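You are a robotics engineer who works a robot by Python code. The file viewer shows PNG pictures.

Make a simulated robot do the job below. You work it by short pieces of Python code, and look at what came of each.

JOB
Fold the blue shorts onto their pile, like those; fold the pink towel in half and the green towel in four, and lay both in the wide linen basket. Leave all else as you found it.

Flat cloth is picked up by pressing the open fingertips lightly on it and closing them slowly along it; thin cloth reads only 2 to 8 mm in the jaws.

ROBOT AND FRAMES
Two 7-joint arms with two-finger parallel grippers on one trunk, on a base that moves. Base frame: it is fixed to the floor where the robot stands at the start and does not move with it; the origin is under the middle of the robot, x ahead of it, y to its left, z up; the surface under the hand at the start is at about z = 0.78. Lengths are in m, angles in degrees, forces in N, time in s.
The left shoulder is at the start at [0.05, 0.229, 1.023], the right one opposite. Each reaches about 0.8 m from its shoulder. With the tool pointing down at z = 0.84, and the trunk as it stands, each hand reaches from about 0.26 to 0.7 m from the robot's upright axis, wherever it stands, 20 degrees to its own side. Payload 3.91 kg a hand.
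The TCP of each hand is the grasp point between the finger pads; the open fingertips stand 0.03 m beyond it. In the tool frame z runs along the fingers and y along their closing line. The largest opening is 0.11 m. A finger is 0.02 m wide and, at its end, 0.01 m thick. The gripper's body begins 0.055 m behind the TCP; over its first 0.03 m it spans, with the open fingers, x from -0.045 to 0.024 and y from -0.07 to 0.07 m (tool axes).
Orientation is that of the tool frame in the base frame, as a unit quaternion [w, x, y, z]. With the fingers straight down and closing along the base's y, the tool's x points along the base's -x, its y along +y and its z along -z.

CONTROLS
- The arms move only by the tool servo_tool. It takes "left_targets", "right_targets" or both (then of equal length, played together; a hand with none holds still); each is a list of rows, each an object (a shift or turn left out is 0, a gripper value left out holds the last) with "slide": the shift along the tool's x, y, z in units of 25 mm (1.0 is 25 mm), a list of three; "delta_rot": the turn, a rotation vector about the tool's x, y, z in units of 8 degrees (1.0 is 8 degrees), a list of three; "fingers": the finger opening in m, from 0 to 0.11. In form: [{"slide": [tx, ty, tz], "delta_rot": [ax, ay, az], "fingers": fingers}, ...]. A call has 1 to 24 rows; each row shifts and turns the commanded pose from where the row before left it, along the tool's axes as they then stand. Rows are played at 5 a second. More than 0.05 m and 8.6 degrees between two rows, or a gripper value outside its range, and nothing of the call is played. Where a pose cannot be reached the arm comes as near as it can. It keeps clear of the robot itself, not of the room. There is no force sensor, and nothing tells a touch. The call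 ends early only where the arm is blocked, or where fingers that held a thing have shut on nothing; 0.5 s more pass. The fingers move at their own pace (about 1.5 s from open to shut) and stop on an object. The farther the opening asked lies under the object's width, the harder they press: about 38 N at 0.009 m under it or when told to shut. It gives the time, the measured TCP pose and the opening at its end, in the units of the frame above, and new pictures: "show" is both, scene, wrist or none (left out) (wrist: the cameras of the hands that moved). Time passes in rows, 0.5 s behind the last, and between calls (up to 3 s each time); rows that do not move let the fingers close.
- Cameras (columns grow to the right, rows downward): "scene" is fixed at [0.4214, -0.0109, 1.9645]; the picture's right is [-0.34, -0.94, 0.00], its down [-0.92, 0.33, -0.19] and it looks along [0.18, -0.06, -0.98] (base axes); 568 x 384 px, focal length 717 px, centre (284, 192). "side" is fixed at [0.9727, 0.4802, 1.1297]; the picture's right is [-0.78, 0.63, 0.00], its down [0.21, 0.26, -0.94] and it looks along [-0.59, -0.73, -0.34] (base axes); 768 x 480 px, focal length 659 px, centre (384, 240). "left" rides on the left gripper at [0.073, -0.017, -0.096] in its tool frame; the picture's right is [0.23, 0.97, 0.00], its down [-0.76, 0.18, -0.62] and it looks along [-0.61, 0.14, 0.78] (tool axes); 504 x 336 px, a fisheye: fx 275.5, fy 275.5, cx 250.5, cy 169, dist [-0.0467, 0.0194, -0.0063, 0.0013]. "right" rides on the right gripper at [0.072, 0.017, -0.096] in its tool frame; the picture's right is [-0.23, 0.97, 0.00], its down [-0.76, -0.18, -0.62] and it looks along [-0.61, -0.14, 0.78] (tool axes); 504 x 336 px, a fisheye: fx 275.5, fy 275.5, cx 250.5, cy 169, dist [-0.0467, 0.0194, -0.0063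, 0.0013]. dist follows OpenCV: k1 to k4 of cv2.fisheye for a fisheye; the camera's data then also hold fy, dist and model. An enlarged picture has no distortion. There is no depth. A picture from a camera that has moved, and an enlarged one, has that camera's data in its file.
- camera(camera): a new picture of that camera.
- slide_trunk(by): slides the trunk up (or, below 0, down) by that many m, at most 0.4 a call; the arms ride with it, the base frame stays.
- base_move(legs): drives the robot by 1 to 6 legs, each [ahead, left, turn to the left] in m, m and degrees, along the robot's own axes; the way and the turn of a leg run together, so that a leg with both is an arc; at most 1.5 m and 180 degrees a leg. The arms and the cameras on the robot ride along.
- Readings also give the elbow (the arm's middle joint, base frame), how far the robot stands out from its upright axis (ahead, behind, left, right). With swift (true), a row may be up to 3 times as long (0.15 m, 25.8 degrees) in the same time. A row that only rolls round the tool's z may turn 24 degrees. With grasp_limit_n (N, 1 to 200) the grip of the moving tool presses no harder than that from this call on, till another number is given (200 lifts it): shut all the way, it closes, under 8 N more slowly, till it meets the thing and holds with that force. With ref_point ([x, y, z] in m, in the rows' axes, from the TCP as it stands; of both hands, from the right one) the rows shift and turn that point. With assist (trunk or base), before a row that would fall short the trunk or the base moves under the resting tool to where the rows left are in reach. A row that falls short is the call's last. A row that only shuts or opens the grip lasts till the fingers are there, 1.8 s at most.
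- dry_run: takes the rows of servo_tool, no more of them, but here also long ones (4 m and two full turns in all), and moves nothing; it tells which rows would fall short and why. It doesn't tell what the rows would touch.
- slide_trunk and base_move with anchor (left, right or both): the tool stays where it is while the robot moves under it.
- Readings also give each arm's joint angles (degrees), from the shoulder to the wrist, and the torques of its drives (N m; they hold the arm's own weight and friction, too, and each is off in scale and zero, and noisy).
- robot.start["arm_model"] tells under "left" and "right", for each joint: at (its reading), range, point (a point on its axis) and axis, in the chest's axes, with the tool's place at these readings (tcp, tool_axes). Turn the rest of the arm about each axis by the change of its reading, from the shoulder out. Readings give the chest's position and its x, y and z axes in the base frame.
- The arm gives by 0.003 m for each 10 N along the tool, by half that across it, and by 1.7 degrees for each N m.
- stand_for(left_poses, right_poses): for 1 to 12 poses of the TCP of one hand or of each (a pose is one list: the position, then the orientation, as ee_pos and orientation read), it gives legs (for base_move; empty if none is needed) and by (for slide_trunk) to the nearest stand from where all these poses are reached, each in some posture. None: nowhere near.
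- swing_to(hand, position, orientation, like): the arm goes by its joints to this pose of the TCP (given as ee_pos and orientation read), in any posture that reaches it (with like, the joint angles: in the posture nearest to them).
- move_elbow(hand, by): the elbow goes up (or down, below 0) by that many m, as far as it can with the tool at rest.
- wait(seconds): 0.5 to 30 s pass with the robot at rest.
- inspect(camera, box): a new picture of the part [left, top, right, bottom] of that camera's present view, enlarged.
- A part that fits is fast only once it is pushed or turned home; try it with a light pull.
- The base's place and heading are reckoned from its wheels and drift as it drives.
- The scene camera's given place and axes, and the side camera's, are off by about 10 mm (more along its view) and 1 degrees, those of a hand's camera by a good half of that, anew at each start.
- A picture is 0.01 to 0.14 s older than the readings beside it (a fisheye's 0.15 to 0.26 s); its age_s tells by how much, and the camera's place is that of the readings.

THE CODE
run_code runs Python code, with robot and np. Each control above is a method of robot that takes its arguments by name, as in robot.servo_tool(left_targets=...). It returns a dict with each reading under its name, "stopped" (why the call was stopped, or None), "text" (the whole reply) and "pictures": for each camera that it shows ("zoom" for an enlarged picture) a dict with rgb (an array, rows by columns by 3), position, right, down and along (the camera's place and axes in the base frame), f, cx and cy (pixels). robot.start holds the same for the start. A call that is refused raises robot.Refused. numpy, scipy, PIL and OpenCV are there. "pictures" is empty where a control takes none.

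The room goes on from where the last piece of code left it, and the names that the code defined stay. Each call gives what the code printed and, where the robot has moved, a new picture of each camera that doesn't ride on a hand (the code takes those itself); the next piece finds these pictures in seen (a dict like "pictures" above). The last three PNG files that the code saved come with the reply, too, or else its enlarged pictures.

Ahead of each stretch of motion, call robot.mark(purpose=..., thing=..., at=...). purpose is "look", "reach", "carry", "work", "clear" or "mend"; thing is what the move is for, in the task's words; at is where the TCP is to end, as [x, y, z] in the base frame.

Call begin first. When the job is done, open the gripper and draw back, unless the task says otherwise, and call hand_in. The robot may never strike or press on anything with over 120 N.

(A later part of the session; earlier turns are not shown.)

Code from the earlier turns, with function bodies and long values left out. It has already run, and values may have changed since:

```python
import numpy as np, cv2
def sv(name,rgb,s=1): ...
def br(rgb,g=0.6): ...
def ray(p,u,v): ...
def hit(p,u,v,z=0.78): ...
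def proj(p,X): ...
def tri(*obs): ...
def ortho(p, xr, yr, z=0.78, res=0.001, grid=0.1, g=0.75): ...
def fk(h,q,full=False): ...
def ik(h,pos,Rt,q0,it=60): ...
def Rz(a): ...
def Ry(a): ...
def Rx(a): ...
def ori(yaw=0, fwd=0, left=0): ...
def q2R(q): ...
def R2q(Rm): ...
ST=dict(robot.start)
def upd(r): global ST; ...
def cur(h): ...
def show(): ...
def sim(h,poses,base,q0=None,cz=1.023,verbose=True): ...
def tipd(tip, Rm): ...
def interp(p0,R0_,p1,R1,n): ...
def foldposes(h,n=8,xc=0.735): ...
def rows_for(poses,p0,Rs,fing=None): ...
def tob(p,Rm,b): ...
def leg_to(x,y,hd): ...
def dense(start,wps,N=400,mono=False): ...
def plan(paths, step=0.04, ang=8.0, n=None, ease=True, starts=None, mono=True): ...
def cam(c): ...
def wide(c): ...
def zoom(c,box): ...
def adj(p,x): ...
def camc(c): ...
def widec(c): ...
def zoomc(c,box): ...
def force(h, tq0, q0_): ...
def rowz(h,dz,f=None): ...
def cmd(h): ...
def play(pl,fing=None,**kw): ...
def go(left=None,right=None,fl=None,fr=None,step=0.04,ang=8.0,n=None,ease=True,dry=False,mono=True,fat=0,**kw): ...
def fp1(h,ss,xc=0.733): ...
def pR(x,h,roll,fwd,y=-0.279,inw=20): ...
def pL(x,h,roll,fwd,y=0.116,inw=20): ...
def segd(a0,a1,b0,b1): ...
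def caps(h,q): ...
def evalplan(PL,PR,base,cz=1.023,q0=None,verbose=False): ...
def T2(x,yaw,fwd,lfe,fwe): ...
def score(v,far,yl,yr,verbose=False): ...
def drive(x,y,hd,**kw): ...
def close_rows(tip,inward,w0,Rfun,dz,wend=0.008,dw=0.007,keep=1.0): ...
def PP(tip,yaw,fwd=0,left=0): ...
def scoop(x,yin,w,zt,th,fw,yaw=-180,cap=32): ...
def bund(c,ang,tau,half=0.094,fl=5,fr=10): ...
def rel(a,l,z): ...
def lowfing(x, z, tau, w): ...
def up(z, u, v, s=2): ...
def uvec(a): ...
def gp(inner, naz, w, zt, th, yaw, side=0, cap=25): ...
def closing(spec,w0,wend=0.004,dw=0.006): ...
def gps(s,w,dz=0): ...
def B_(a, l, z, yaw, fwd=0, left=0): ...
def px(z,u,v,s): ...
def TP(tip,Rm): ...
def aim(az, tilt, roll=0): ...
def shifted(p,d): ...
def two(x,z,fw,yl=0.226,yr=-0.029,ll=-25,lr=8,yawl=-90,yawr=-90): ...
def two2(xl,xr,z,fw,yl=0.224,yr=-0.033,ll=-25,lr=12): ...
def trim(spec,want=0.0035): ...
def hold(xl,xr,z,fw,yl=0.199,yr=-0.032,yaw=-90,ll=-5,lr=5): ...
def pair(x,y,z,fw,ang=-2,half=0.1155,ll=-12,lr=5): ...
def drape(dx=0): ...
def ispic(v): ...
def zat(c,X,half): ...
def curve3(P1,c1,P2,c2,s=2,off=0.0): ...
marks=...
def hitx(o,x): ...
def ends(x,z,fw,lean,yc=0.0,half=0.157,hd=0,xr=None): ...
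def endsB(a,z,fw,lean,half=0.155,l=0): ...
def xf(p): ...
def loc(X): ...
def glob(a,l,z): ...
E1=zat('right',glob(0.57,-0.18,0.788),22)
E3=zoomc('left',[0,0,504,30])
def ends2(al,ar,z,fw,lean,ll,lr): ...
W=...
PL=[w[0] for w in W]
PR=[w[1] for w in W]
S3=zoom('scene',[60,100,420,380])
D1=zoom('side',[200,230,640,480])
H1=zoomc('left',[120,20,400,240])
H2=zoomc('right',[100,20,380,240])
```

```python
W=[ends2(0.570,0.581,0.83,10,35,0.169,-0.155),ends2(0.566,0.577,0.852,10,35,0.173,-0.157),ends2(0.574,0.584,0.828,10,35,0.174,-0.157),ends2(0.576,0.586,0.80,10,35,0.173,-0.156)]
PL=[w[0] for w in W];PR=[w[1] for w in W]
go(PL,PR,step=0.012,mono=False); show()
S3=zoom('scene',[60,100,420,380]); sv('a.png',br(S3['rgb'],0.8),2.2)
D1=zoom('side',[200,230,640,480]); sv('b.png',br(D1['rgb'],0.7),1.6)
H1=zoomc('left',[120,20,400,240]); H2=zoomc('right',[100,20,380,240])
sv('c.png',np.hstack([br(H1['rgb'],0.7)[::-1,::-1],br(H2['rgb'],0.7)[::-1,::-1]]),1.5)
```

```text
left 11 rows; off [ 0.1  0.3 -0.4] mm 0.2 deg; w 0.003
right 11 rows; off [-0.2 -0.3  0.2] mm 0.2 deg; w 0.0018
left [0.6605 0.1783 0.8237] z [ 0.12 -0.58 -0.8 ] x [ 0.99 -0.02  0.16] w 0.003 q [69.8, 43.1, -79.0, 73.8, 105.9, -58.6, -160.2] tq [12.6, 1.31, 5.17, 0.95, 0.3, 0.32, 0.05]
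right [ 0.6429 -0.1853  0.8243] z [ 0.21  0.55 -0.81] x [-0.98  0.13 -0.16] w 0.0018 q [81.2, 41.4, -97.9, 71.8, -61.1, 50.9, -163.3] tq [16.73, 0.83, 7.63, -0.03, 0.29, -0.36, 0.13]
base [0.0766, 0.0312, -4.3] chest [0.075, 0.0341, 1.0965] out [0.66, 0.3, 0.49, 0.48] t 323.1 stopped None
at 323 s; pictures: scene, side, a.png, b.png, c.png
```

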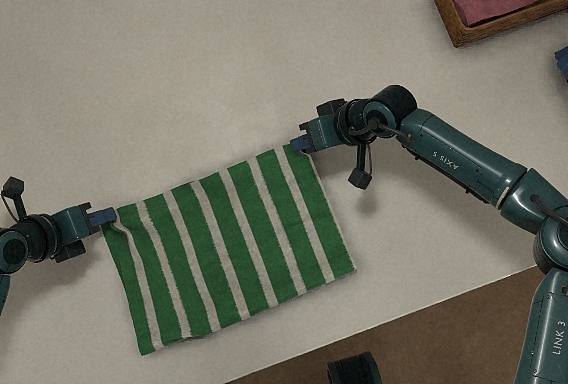

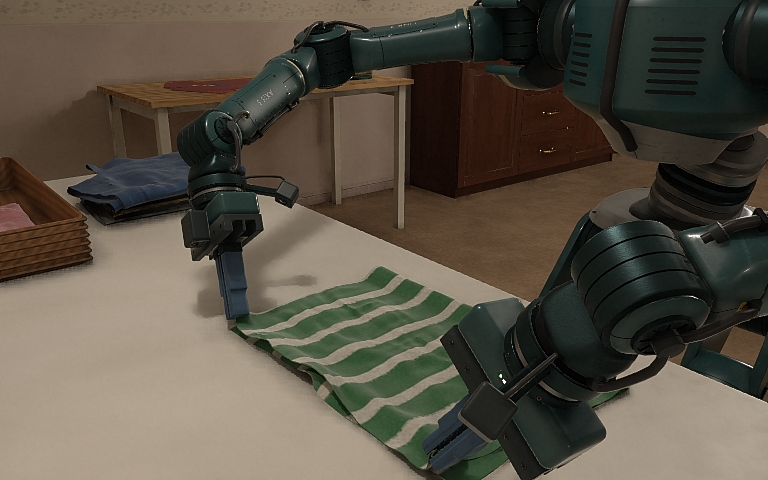

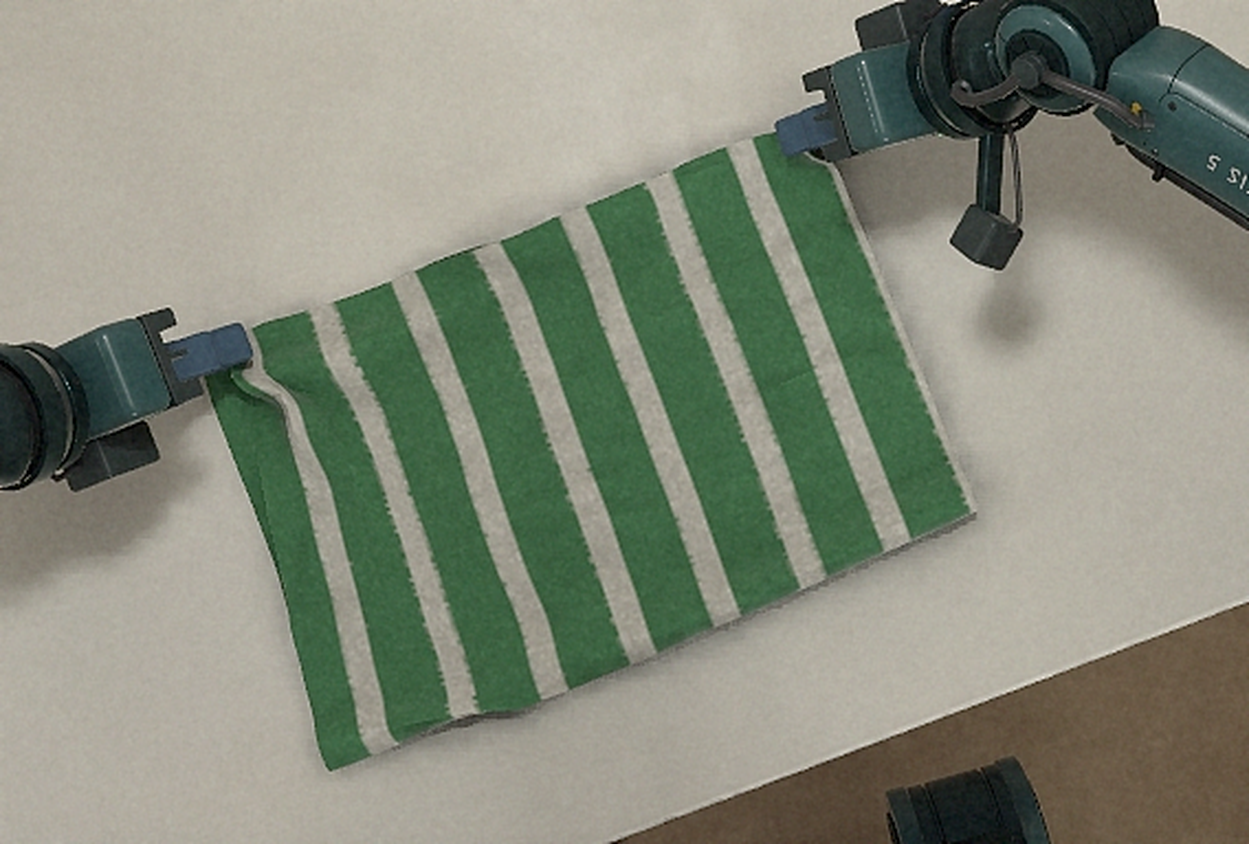

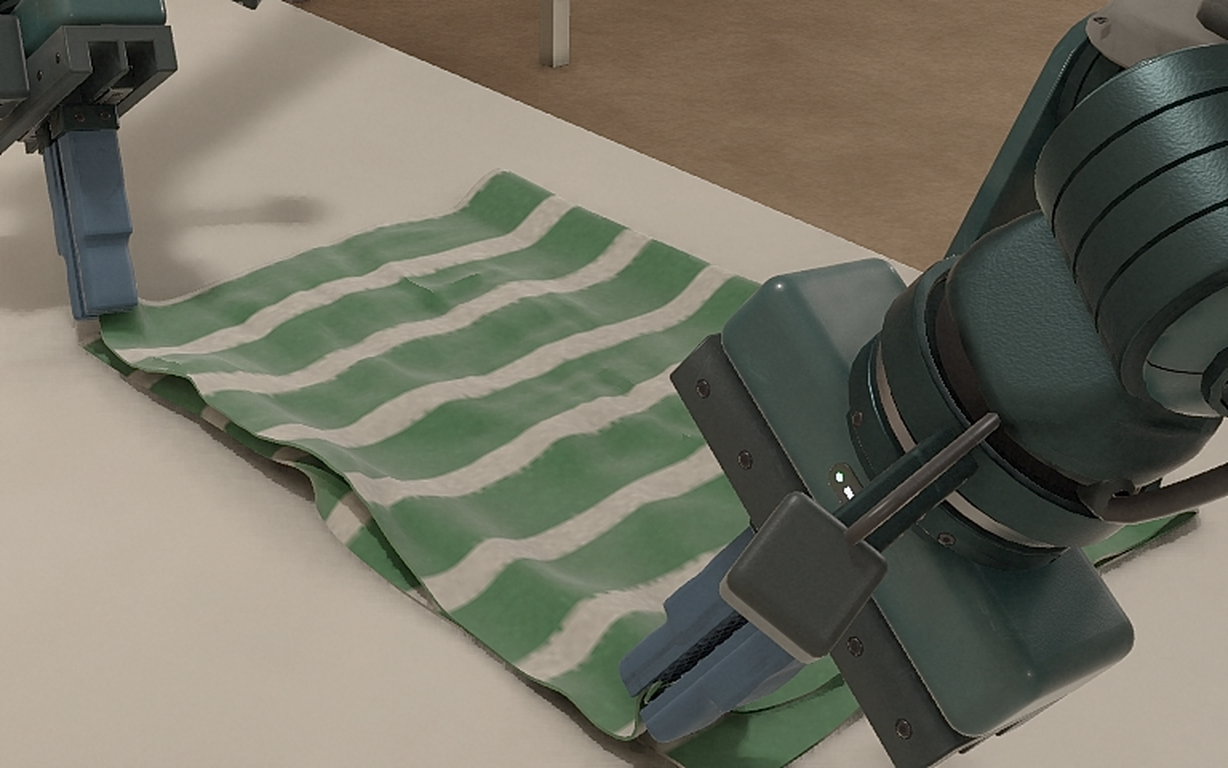

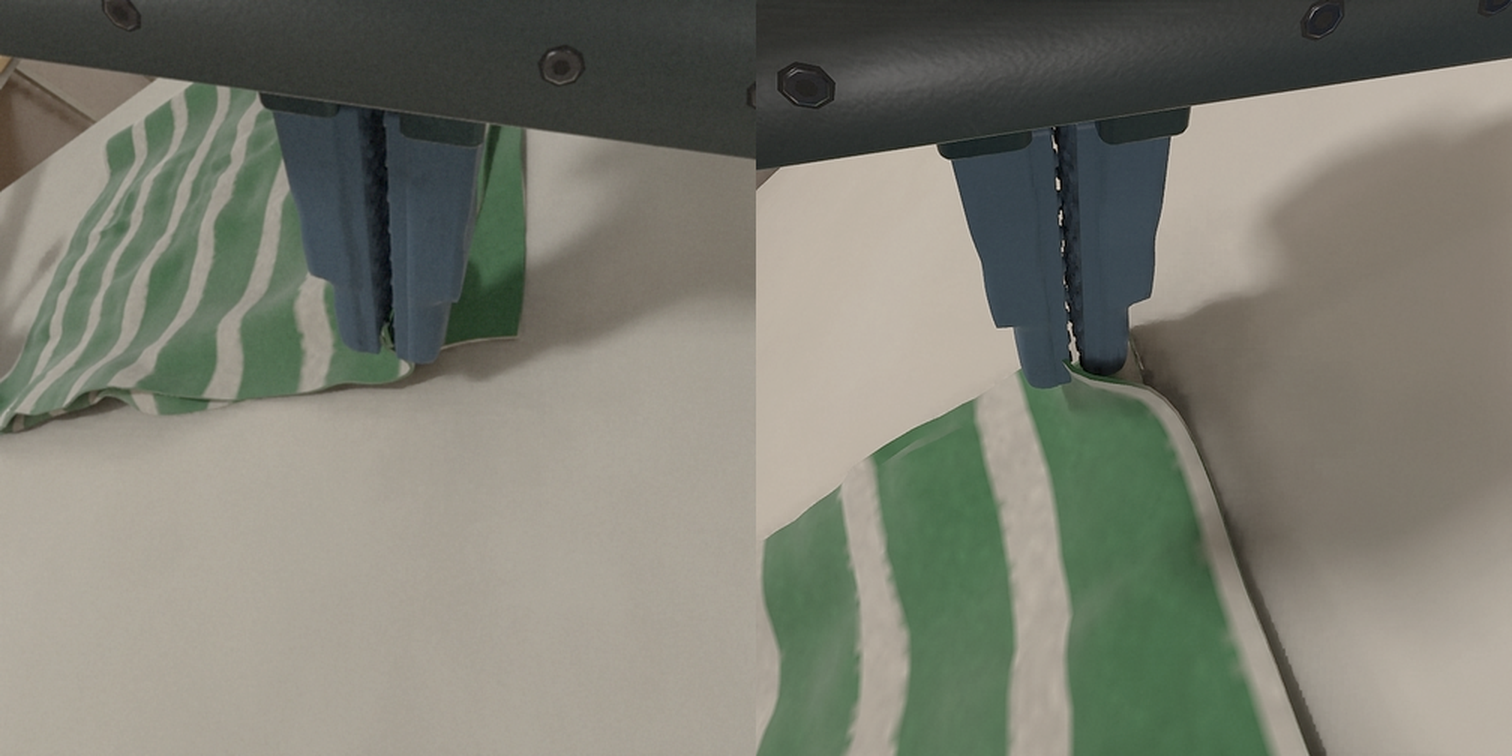

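```python
B0=list(ST['robot x, y, heading']); 
def G(a,l,z): return np.array([B0[0],B0[1],0])+Rz(B0[2])@np.array([a,l,z])
def f2(l,z,lean_l,lean_r,fl=8,fr=-5,af=0.572,an=0.362,dl=0):
    return TP(G(af,l+dl,z),Rz(B0[2])@ori(-180,fl,lean_l)),TP(G(an,l,z),Rz(B0[2])@ori(0,fr,lean_r))
for fl,fr,ll,lr in[(8,-5,-20,-10),(8,0,-20,0),(0,0,-20,-15),(0,-10,-20,-20)]:
    W=[f2(-0.16,0.85,0,0,fl,fr),f2(-0.16,0.78,0,0,fl,fr),f2(-0.08,0.86,0,0,fl,fr),f2(0.01,0.94,ll/2,lr/2,fl,fr),f2(0.10,0.87,ll,lr,fl,fr),f2(0.175,0.80,ll,lr,fl,fr)]
    print(fl,fr,ll,lr,evalplan([w[0] for w in W],[w[1] for w in W],B0,cz=1.098,verbose=(fl==8 and fr==-5)))
    for d in[(0,0,-15),(0,0.08,-20),(0.0,0.13,-28),(0,0.0,0.001)]:
        c=G(d[0],d[1],0); print('   ',d,evalplan([w[0] for w in W],[w[1] for w in W],[c[0],c[1],B0[2]+d[2]],cz=1.098 if d[2]<0 else 1.023))
```

```text
left [ 0.631 -0.171  0.88 ] [  86.  -21.  -88.   12.   80.  -82. -135.] 0.133 11.9
right [ 0.428 -0.156  0.88 ] [  98.   46. -106.  120.  -85.   80. -107.] 0.0 0.0
left [ 0.631 -0.171  0.81 ] [  78.  -21.  -89.    8.   76.  -76. -136.] 0.156 13.3
right [ 0.428 -0.156  0.81 ] [  88.   44. -108.  117.  -95.   75. -107.] 0.0 0.0
left [ 0.637 -0.091  0.89 ] [  86.  -11.  -87.   44.   78.  -85. -125.] 0.0 0.0
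right [ 0.434 -0.076  0.89 ] [ 95.  31. -99. 115. -84.  83. -98.] 0.0 0.0
left [0.644 0.004 0.969] [  91.   13.  -80.   69.   86.  -87. -125.] 0.0 0.0
right [0.441 0.016 0.97 ] [105.  11. -95. 100. -71.  91. -93.] 0.0 0.0
left [0.651 0.099 0.898] [  80.   32.  -78.   79.   88.  -75. -135.] 0.0 0.0
right [0.448 0.109 0.899] [  99.  -10. -102.   80.  -74.   89.  -93.] 0.0 0.0
left [0.657 0.173 0.828] [  72.   40.  -78.   77.   88.  -69. -146.] 0.0 0.0
right [0.454 0.184 0.829] [  85.  -21. -102.   56.  -85.   90.  -98.] 0.042 4.5
8 -5 -20 -10 (np.float64(0.183), np.float64(0.02), np.float64(0.154), 2)
    (0, 0, -15) (np.float64(0.219), np.float64(0.034), np.float64(0.139), 2)
    (0, 0.08, -20) (np.float64(0.119), np.float64(0.024), np.float64(0.133), 2)
    (0.0, 0.13, -28) (np.float64(0.898), np.float64(-0.009), np.float64(0.076), 2)
    (0, 0.0, 0.001) (np.float64(0.168), np.float64(0.019), np.float64(0.154), 2)
8 0 -20 0 (np.float64(0.183), np.float64(0.034), np.float64(0.142), 2)
    (0, 0, -15) (np.float64(0.137), np.float64(0.05), np.float64(0.129), 2)
    (0, 0.08, -20) (np.float64(0.037), np.float64(0.036), np.float64(0.122), 2)
    (0.0, 0.13, -28) (np.float64(0.898), np.float64(-0.0), np.float64(0.076), 2)
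    (0, 0.0, 0.001) (np.float64(0.168), np.float64(0.033), np.float64(0.143), 2)
0 0 -20 -15 (np.float64(0.117), np.float64(0.023), np.float64(0.142), 2)
    (0, 0, -15) (np.float64(0.241), np.float64(0.056), np.float64(0.127), 2)
    (0, 0.08, -20) (np.float64(0.142), np.float64(0.058), np.float64(0.125), 2)
    (0.0, 0.13, -28) (np.float64(0.13), np.float64(0.06), np.float64(0.117), 2)
    (0, 0.0, 0.001) (np.float64(0.295), np.float64(-0.074), np.float64(0.143), 2)
0 -10 -20 -20 (np.float64(0.147), np.float64(-0.001), np.float64(0.166), 2)
    (0, 0, -15) (np.float64(0.296), np.float64(0.028), np.float64(0.15), 2)
    (0, 0.08, -20) (np.float64(0.2), np.float64(0.03), np.float64(0.158), 2)
    (0.0, 0.13, -28) (np.float64(0.191), np.float64(0.029), np.float64(0.164), 2)
    (0, 0.0, 0.001) (np.float64(0.295), np.float64(-0.081), np.float64(0.155), 2)
at 323 s; pictures: none, as the robot has not moved
```

```python
import itertools,time
t0=time.time(); res=[]
for dh,dl,da,fl in itertools.product((-15,-22,-30),(0.04,0.08,0.12,0.16,0.2),(0.0,0.04),(5,)):
    c=G(da,dl,0); bb=[c[0],c[1],B0[2]+dh]
    fr=0; ll=-15; lr=0
    W=[f2(0.175,0.80,ll,lr,fl,fr),f2(0.01,0.94,ll/2,lr/2,fl,fr),f2(-0.16,0.85,0,0,fl,fr),f2(-0.16,0.78,0,0,fl,fr)]
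    e=evalplan([w[0] for w in W],[w[1] for w in W],bb,cz=1.098,q0={'left':[80,35,-80,85,88,-75,-125],'right':[95,0,-100,85,-80,88,-100]})
    res.append((e,dh,dl,da,fl))
    if time.time()-t0>50: break
for r_ in sorted(res,key=lambda r:(r[0][0],-r[0][3]))[:12]: print(r_)
```

```text
((np.float64(0.013), np.float64(0.057), np.float64(0.073), 2), -30, 0.16, 0.04, 5)
((np.float64(0.028), np.float64(0.05), np.float64(0.113), 2), -30, 0.16, 0.0, 5)
((np.float64(0.032), np.float64(0.069), np.float64(0.1), 2), -22, 0.08, 0.04, 5)
((np.float64(0.036), np.float64(0.075), np.float64(0.087), 2), -30, 0.12, 0.04, 5)
((np.float64(0.038), np.float64(0.065), np.float64(0.098), 2), -15, 0.04, 0.04, 5)
((np.float64(0.051), np.float64(0.082), np.float64(0.081), 7), -30, 0.2, 0.04, 5)
((np.float64(0.052), np.float64(0.063), np.float64(0.12), 2), -22, 0.12, 0.0, 5)
((np.float64(0.054), np.float64(0.033), np.float64(0.142), 2), -22, 0.08, 0.0, 5)
((np.float64(0.055), np.float64(0.042), np.float64(0.136), 2), -15, 0.04, 0.0, 5)
((np.float64(0.057), np.float64(0.05), np.float64(0.119), 2), -30, 0.2, 0.0, 5)
((np.float64(0.058), np.float64(0.055), np.float64(0.093), 2), -15, 0.08, 0.04, 5)
((np.float64(0.06), np.float64(0.056), np.float64(0.08), 2), -22, 0.12, 0.04, 5)
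at 323 s; pictures: none, as the robot has not moved
```

```python
robot.mark(purpose='clear',thing='green towel',at=G(0.57,0.2,0.88).round(3).tolist())
l0,r0=cmd('left'),cmd('right')
play({'left':[l0,l0,l0],'right':[r0,r0,r0]},{'left':[0.016,0.02,0.02],'right':[0.016,0.02,0.02]})
W=[ends2(0.574,0.584,0.812,10,35,0.192,-0.175),ends2(0.572,0.575,0.86,8,22,0.205,-0.18)]
go([w[0] for w in W],[w[1] for w in W],step=0.02,mono=False,fl=lambda s:0.02+0.02*(s>0.5),fr=lambda s:0.02+0.02*(s>0.5)); show()
S3=zoom('scene',[60,100,420,380]); sv('a.png',br(S3['rgb'],0.8),2.2)
D1=zoom('side',[200,230,640,480]); sv('b.png',br(D1['rgb'],0.7),1.6)
H1=zoomc('left',[120,20,400,240]); H2=zoomc('right',[100,20,380,240])
sv('c.png',np.hstack([br(H1['rgb'],0.7)[::-1,::-1],br(H2['rgb'],0.7)[::-1,::-1]]),1.5)
```

```text
left 3 rows; off [ 0.1  0.4 -0.4] mm 0.2 deg; w 0.02
right 3 rows; off [-0.1 -0.5  0.3] mm 0.2 deg; w 0.0198
left 6 rows; off [-0.   0.8  0.3] mm 0.3 deg; w 0.04
right 6 rows; off [-0.5 -1.  -0. ] mm 0.3 deg; w 0.0398
left [0.6591 0.205  0.8878] z [ 0.1  -0.39 -0.92] x [ 0.99 -0.05  0.13] w 0.04 q [80.8, 44.2, -81.7, 77.9, 97.9, -72.0, -149.4] tq [12.85, -0.07, 5.33, 0.14, 0.26, 0.21, 0.02]
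right [ 0.6311 -0.2033  0.8875] z [ 0.17  0.36 -0.92] x [-0.99  0.11 -0.14] w 0.0398 q [94.8, 42.2, -104.4, 78.4, -69.3, 60.9, -149.4] tq [15.51, -0.58, 8.08, -1.17, 0.27, -0.31, 0.03]
base [0.0766, 0.0312, -4.3] chest [0.0751, 0.0344, 1.0973] out [0.66, 0.3, 0.49, 0.49] t 325.9 stopped None
at 326 s; pictures: scene, side, a.png, b.png, c.png
```

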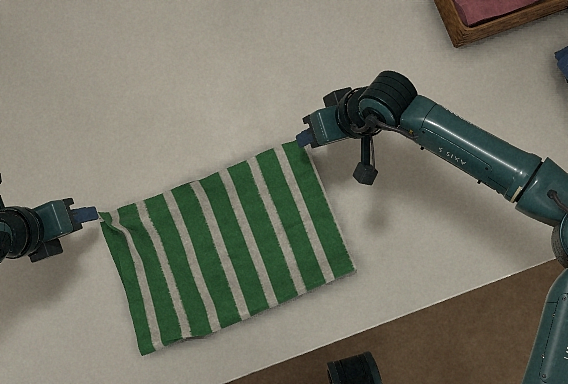

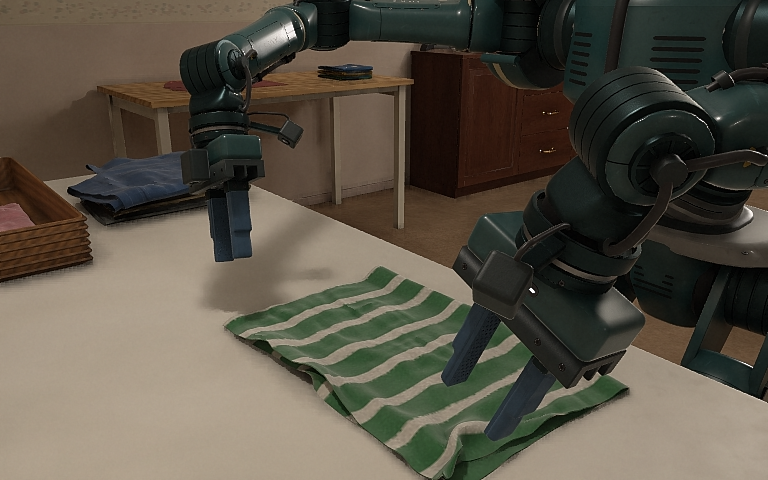

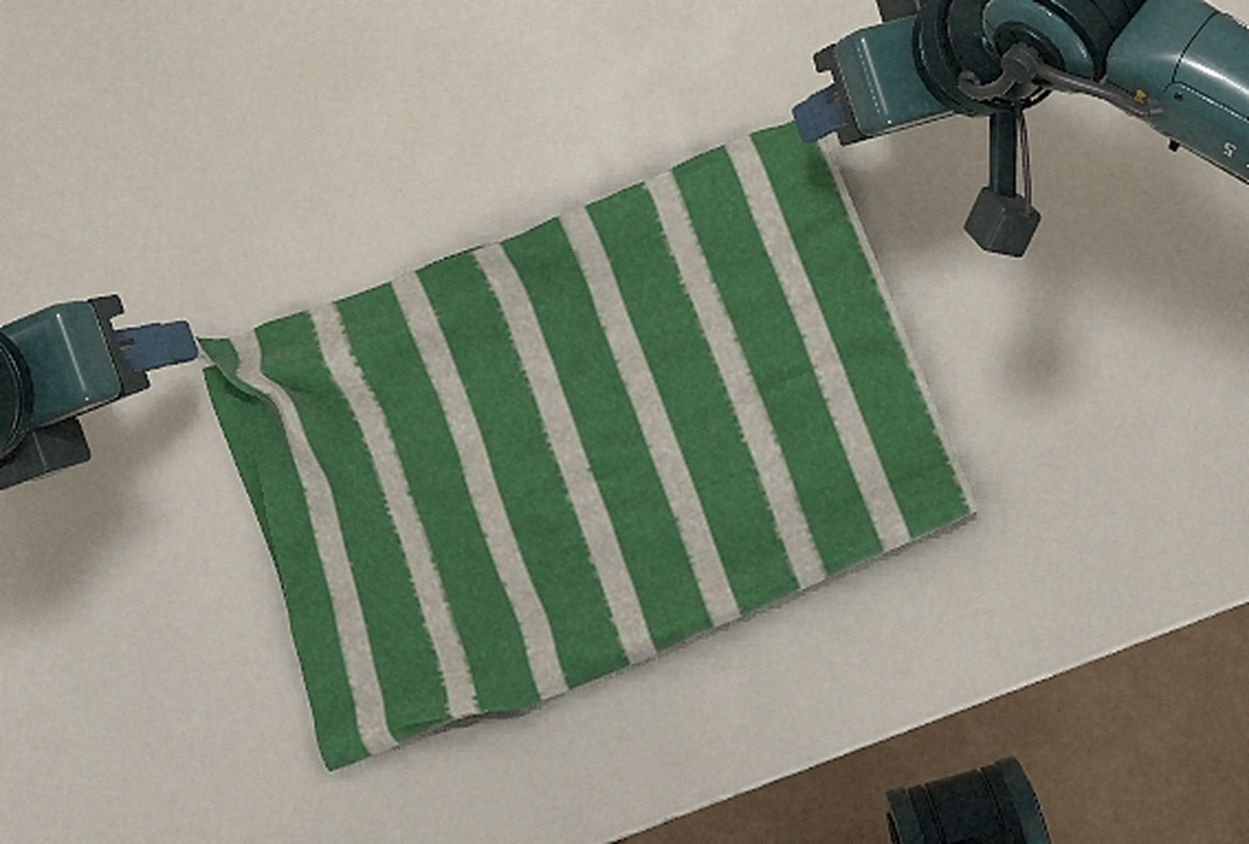

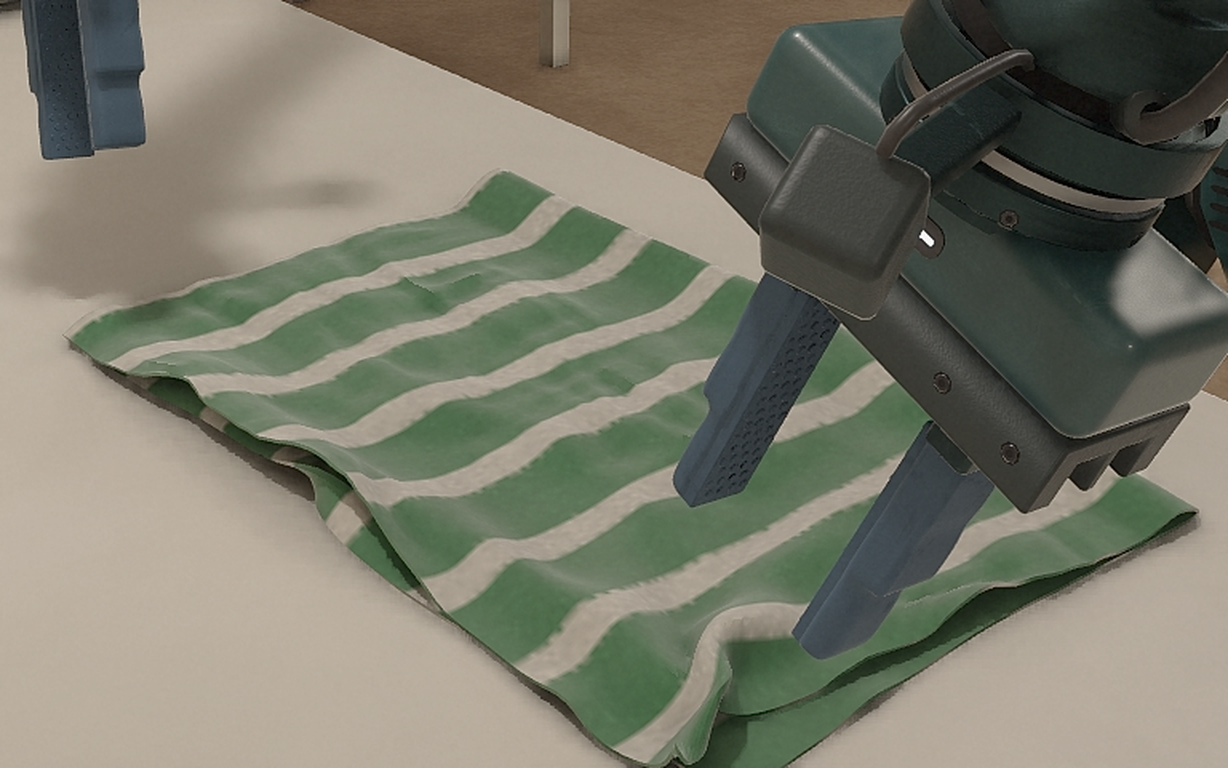

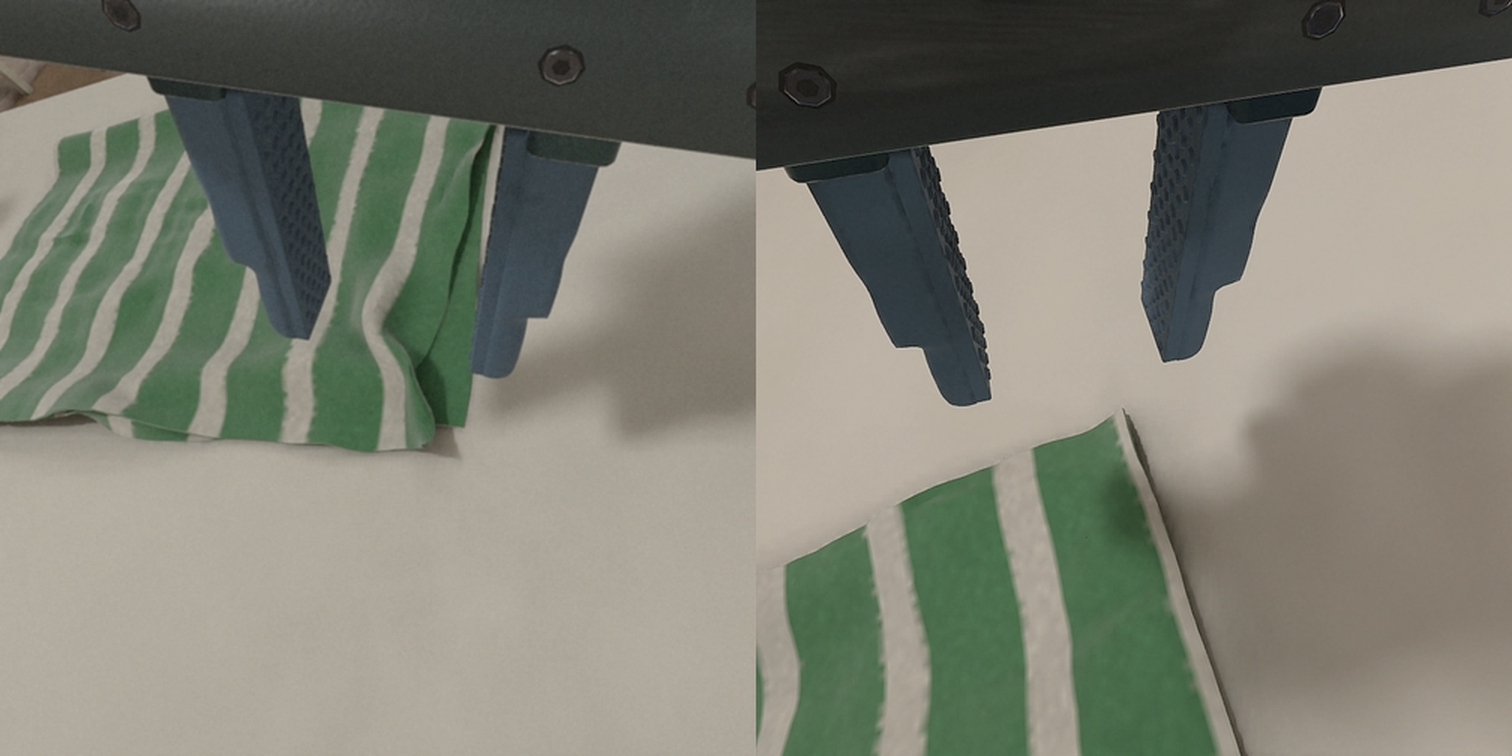

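```python
for nm,uv in[('far-left bottom',(204,368)),('far-left top',(199,339)),('left mid',(283,580)),('near-left',(330,770)),('near-right',(975,514)),('right far',(826,155)),('far edge',(750,135))]: print(nm,loc(hit(*px(xf(S3),*uv,2.2),z=0.785)))
print('left cam: bottom corner',loc(hit(*up(H1,467,427,1.5),z=0.782)),'top tip',loc(hit(*up(H1,424,449,1.5),z=0.79)),'edge',loc(hit(*up(H1,487,180,1.5),z=0.782)),'top edge',loc(hit(*up(H1,420,370,1.5),z=0.786)))
print('right cam: corner',loc(hit(*up(H2,1124-756,409,1.5),z=0.786)),loc(hit(*up(H2,1238-756,755,1.5),z=0.785)))
hd=B0[2]
SP={'left':dict(inner=G(0.562,0.157,0)[:2],naz=90+hd,zt=0.778,th=0.002,yaw=-180+hd,side=0),'right':dict(inner=G(0.358,0.160,0)[:2],naz=90+hd,zt=0.782,th=0.002,yaw=hd,side=0)}
for sd in(0,6,12):
    SP['right']['side']=sd
    PL=[gps(SP['left'],0.044,0.05),gps(SP['left'],0.044)];PR=[gps(SP['right'],0.044,0.05),gps(SP['right'],0.044)]
    print(sd,PR[1][1][:,2].round(2),evalplan(PL,PR,B0,cz=1.098,verbose=sd==6))
```

```text
far-left bottom [0.5844 0.1908 0.785 ]
far-left top [0.6008 0.1884 0.785 ]
left mid [0.4589 0.1861 0.785 ]
near-left [0.3547 0.194  0.785 ]
near-right [ 0.3606 -0.1777  0.785 ]
right far [ 0.5771 -0.1735  0.785 ]
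far edge [ 0.6029 -0.1375  0.785 ]
left cam: bottom corner [0.5732 0.1988 0.782 ] top tip [0.5843 0.1873 0.79  ] edge [0.4573 0.1913 0.782 ] top edge [0.5536 0.1779 0.786 ]
right cam: corner [ 0.6003 -0.1724  0.786 ] [ 0.5011 -0.177   0.785 ]
0 [-0.   -0.04 -1.  ] (np.float64(0.0), np.float64(0.017), np.float64(0.17), 2)
left [0.651 0.169 0.859] [  85.   31.  -90.   72.   88.  -84. -139.] 0.0 0.0
right [0.444 0.187 0.864] [  94.  -20. -102.   75.  -89.   80.  -85.] 0.0 0.0
left [0.651 0.169 0.809] [  80.   30.  -91.   70.   85.  -80. -140.] 0.0 0.0
right [0.444 0.187 0.814] [  86.  -21. -105.   72.  -95.   79.  -85.] 0.0 0.0
6 [ 0.1  -0.05 -0.99] (np.float64(0.0), np.float64(0.032), np.float64(0.161), 2)
12 [ 0.2  -0.05 -0.98] (np.float64(0.001), np.float64(0.047), np.float64(0.151), 2)
at 326 s; pictures: none, as the robot has not moved
```

```python
E4=zat('left',G(0.56,0.17,0.79),45)
pts=[G(a,l,0.785) for a in(0.55,0.57) for l in(0.148,0.158,0.206)]
sv('a.png',marks(E4,pts))
D2=zoom('side',[400,380,540,480]); sv('b.png',br(D2['rgb'],0.65),1.4)
SP['right']['side']=8; SP['right']['inner']=G(0.372,0.165,0)[:2]
Rw=[TP(G(0.46,-0.02,0.89),Rz(hd)@ori(0,8,8)),gps(SP['right'],0.04,0.05),gps(SP['right'],0.04)]
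Lw=[gps(SP['left'],0.048,0.07),gps(SP['left'],0.048,0.05),gps(SP['left'],0.048)]
go(Lw,Rw,dry=True)
```

```text
15 rows: every row is in reach
at 326 s; pictures: scene, side, a.png, b.png
```

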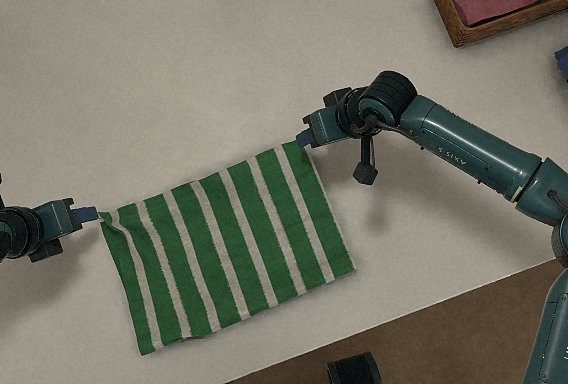

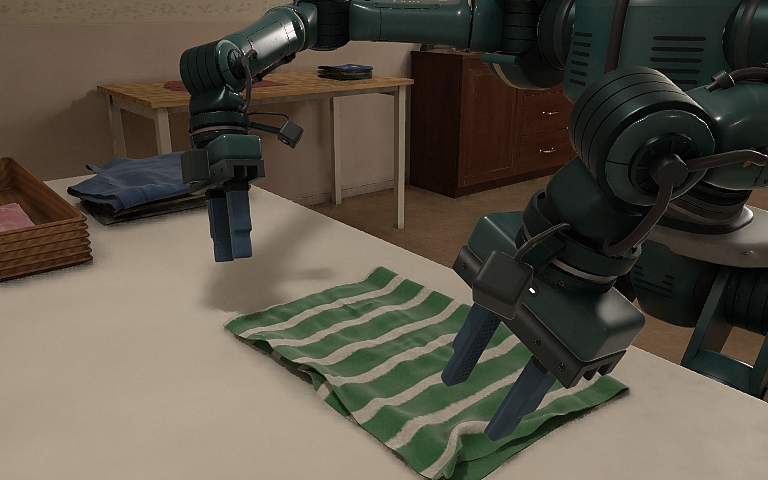

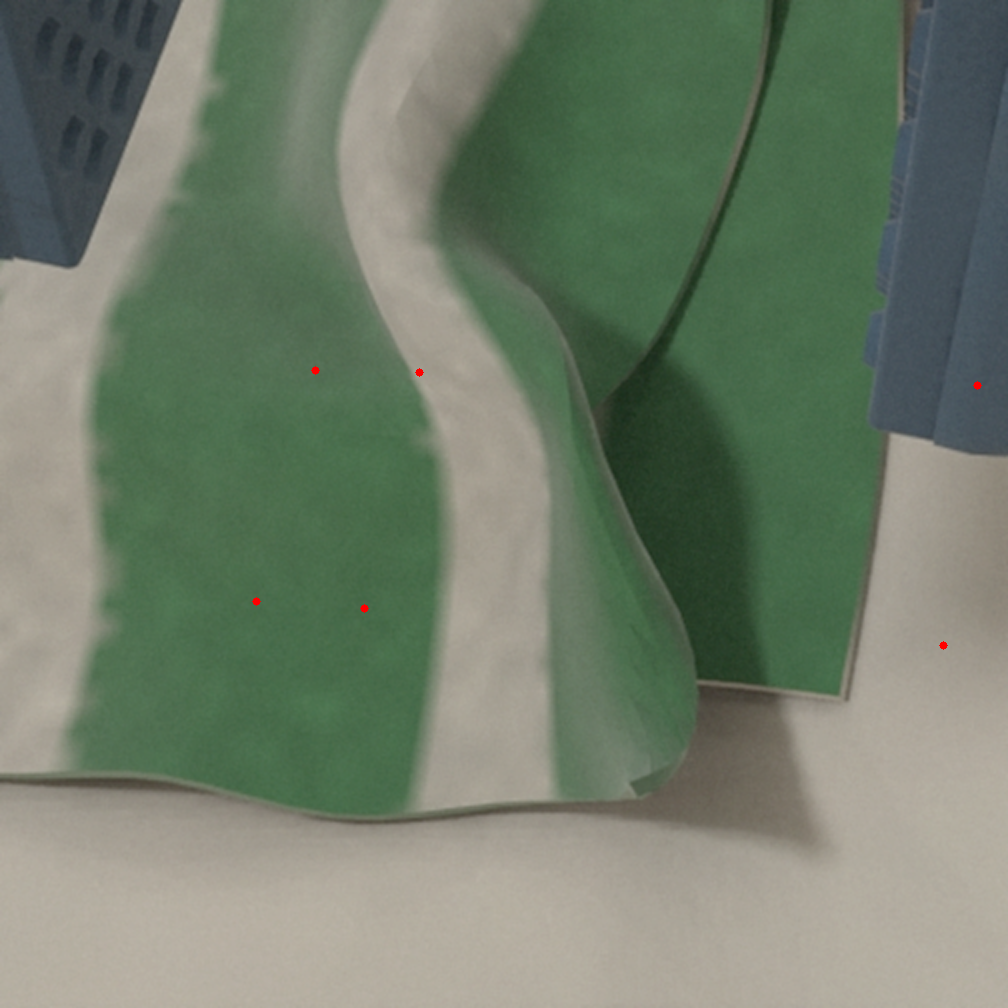

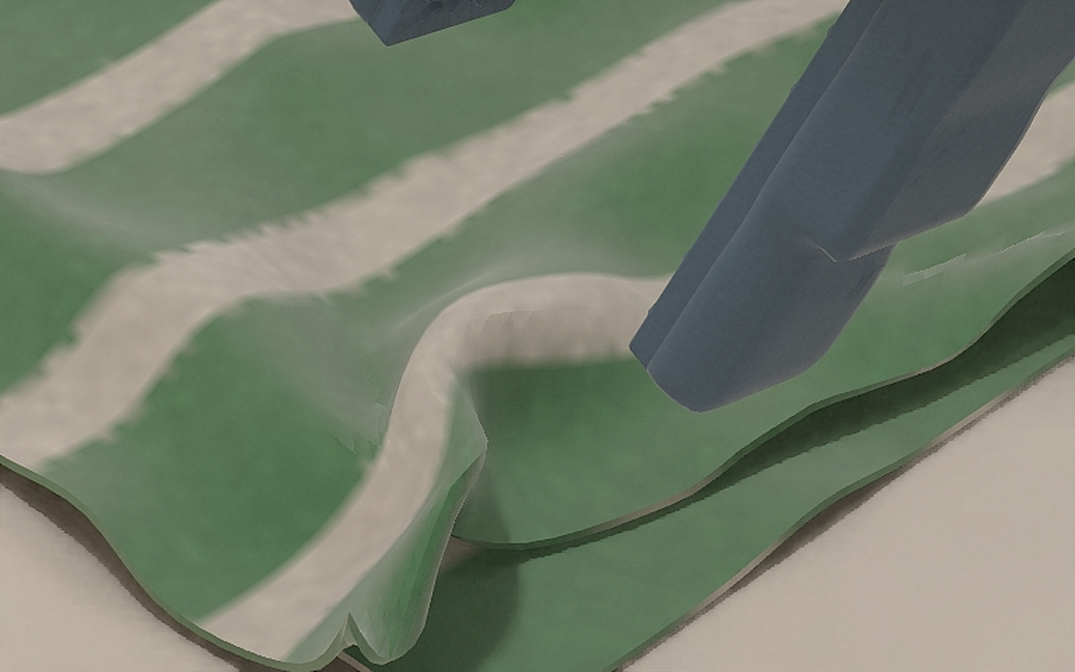

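```python
SP={'left':dict(inner=G(0.561,0.160,0)[:2],naz=90+hd,zt=0.778,th=0.002,yaw=-180+hd,side=0),'right':dict(inner=G(0.371,0.166,0)[:2],naz=90+hd,zt=0.782,th=0.002,yaw=hd,side=7)}
Rw=[TP(G(0.455,-0.02,0.875),Rz(hd)@ori(0,8,10)),gps(SP['right'],0.039,0.035)]
Lw=[gps(SP['left'],0.047,0.06),gps(SP['left'],0.047,0.04)]
robot.mark(purpose='reach',thing='green towel',at=gps(SP['right'],0.039)[0].round(3).tolist())
go(Lw,Rw,fl=0.047,fr=0.039,mono=False); show()
H1=zoomc('left',[150,30,370,230]); H2=zoomc('right',[130,30,350,230])
sv('a.png',marks(H1,[G(a,l,0.782) for a in(0.551,0.571) for l in(0.160,0.207)])); sv('b.png',marks(H2,[G(a,l,0.782) for a in(0.361,0.381) for l in(0.166,0.205)]))
```

```text
left 13 rows; off [ 0.2  0.7 -0.5] mm 0.2 deg; w 0.047
right 13 rows; off [ 0.3 -0.6 -0.4] mm 0.1 deg; w 0.0398
left [0.6501 0.1739 0.8486] z [-0.   -0.03 -1.  ] x [ 1.   -0.08  0.  ] w 0.047 q [84.7, 30.3, -92.1, 71.4, 88.6, -82.6, -139.1] tq [13.5, 0.24, 5.03, -0.16, -0.05, 0.05, 0.03]
right [0.4572 0.1893 0.8487] z [ 0.12 -0.05 -0.99] x [-0.99  0.07 -0.12] w 0.0398 q [98.2, -21.9, -109.9, 72.1, -82.3, 73.4, -87.4] tq [12.37, 1.49, 6.81, -1.55, -0.2, -0.07, 0.07]
base [0.0766, 0.0312, -4.3] chest [0.0751, 0.0344, 1.0975] out [0.66, 0.3, 0.43, 0.3] t 329.0 stopped None
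at 329 s; pictures: scene, side, a.png, b.png
```

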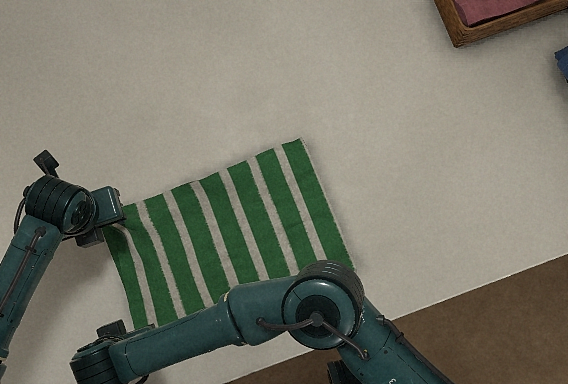

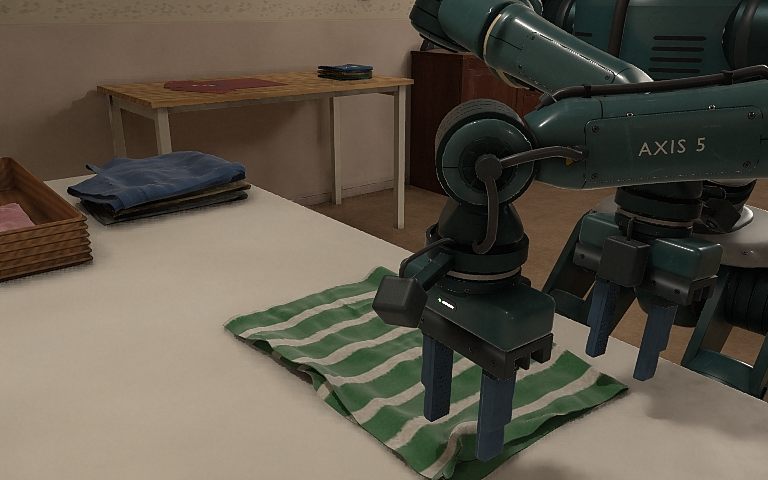

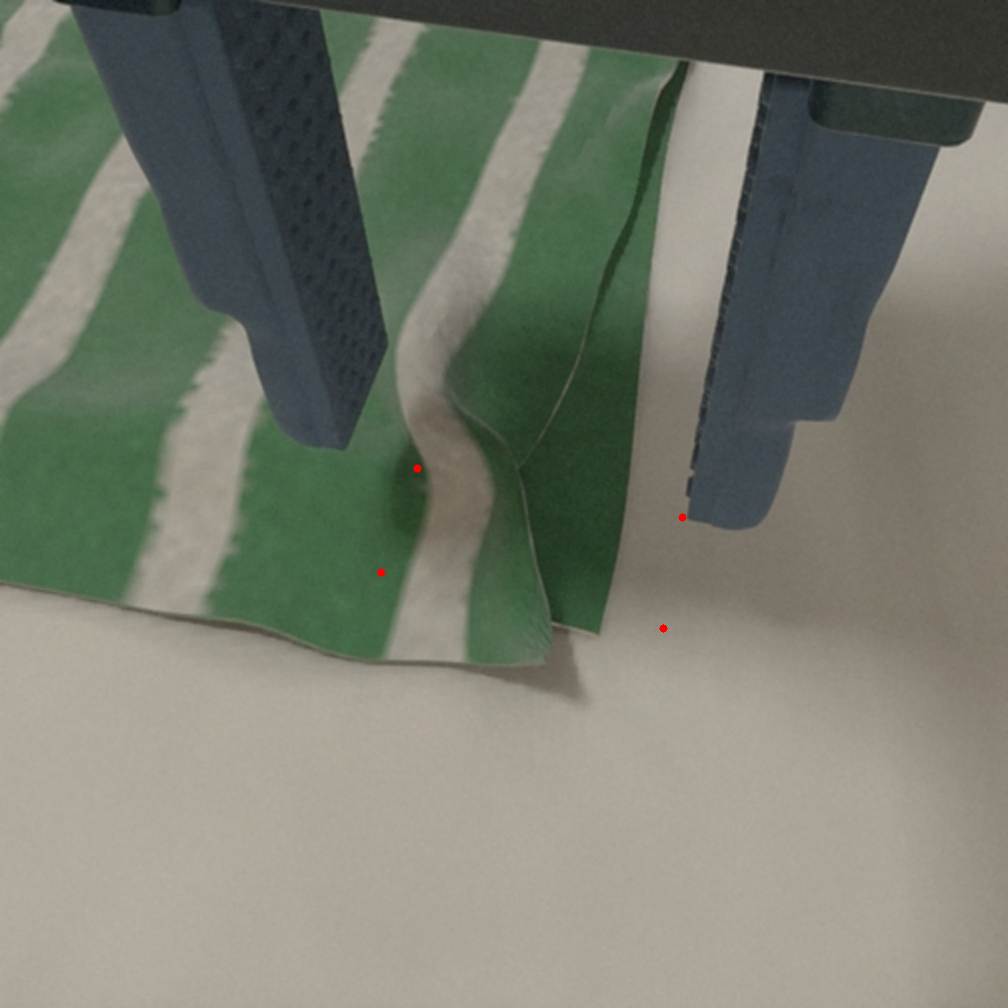

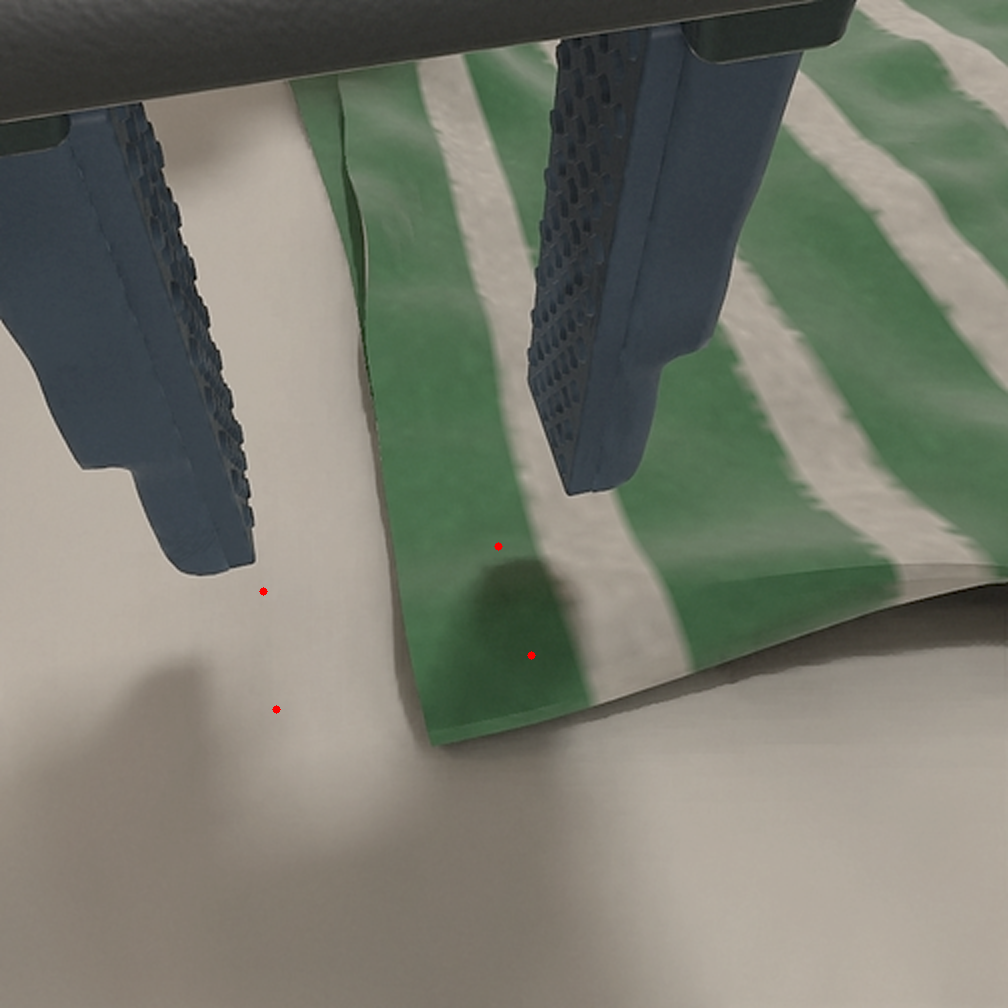

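```python
SP['right']['inner']=G(0.367,0.157,0)[:2]; SP['right']['th']=0.0017; SP['left']['th']=0.002
go([gps(SP['left'],0.047,0.015),gps(SP['left'],0.047)],[gps(SP['right'],0.039,0.015),gps(SP['right'],0.039)],step=0.014)
H1=zoomc('left',[170,50,350,210]); H2=zoomc('right',[150,50,330,210])
sv('a.png',np.hstack([br(H1['rgb'],0.65)[::-1,::-1],br(H2['rgb'],0.65)[::-1,::-1]]),1.5); show()
D2=zoom('side',[400,350,700,480]); sv('b.png',br(D2['rgb'],0.65),1.6)
```

```text
left 5 rows; off [0.1 0.6 1. ] mm 0.2 deg; w 0.0467
right 5 rows; off [ 0.3 -0.4  1.3] mm 0.3 deg; w 0.0398
left [0.65   0.1738 0.8101] z [-0.   -0.03 -1.  ] x [ 1.   -0.08  0.  ] w 0.0467 q [80.9, 29.4, -92.9, 69.4, 86.6, -79.0, -139.9] tq [12.52, 0.27, 4.48, 0.59, -0.04, 0.11, 0.09]
right [0.4525 0.1806 0.8153] z [ 0.12 -0.05 -0.99] x [-0.99  0.07 -0.12] w 0.0398 q [93.4, -20.8, -111.6, 73.6, -87.3, 72.0, -85.5] tq [11.49, -0.53, 5.75, -1.47, 0.03, 0.06, 0.04]
base [0.0766, 0.0312, -4.3] chest [0.0748, 0.0344, 1.0972] out [0.66, 0.3, 0.42, 0.3] t 330.5 stopped None
at 330 s; pictures: scene, side, a.png, b.png
```

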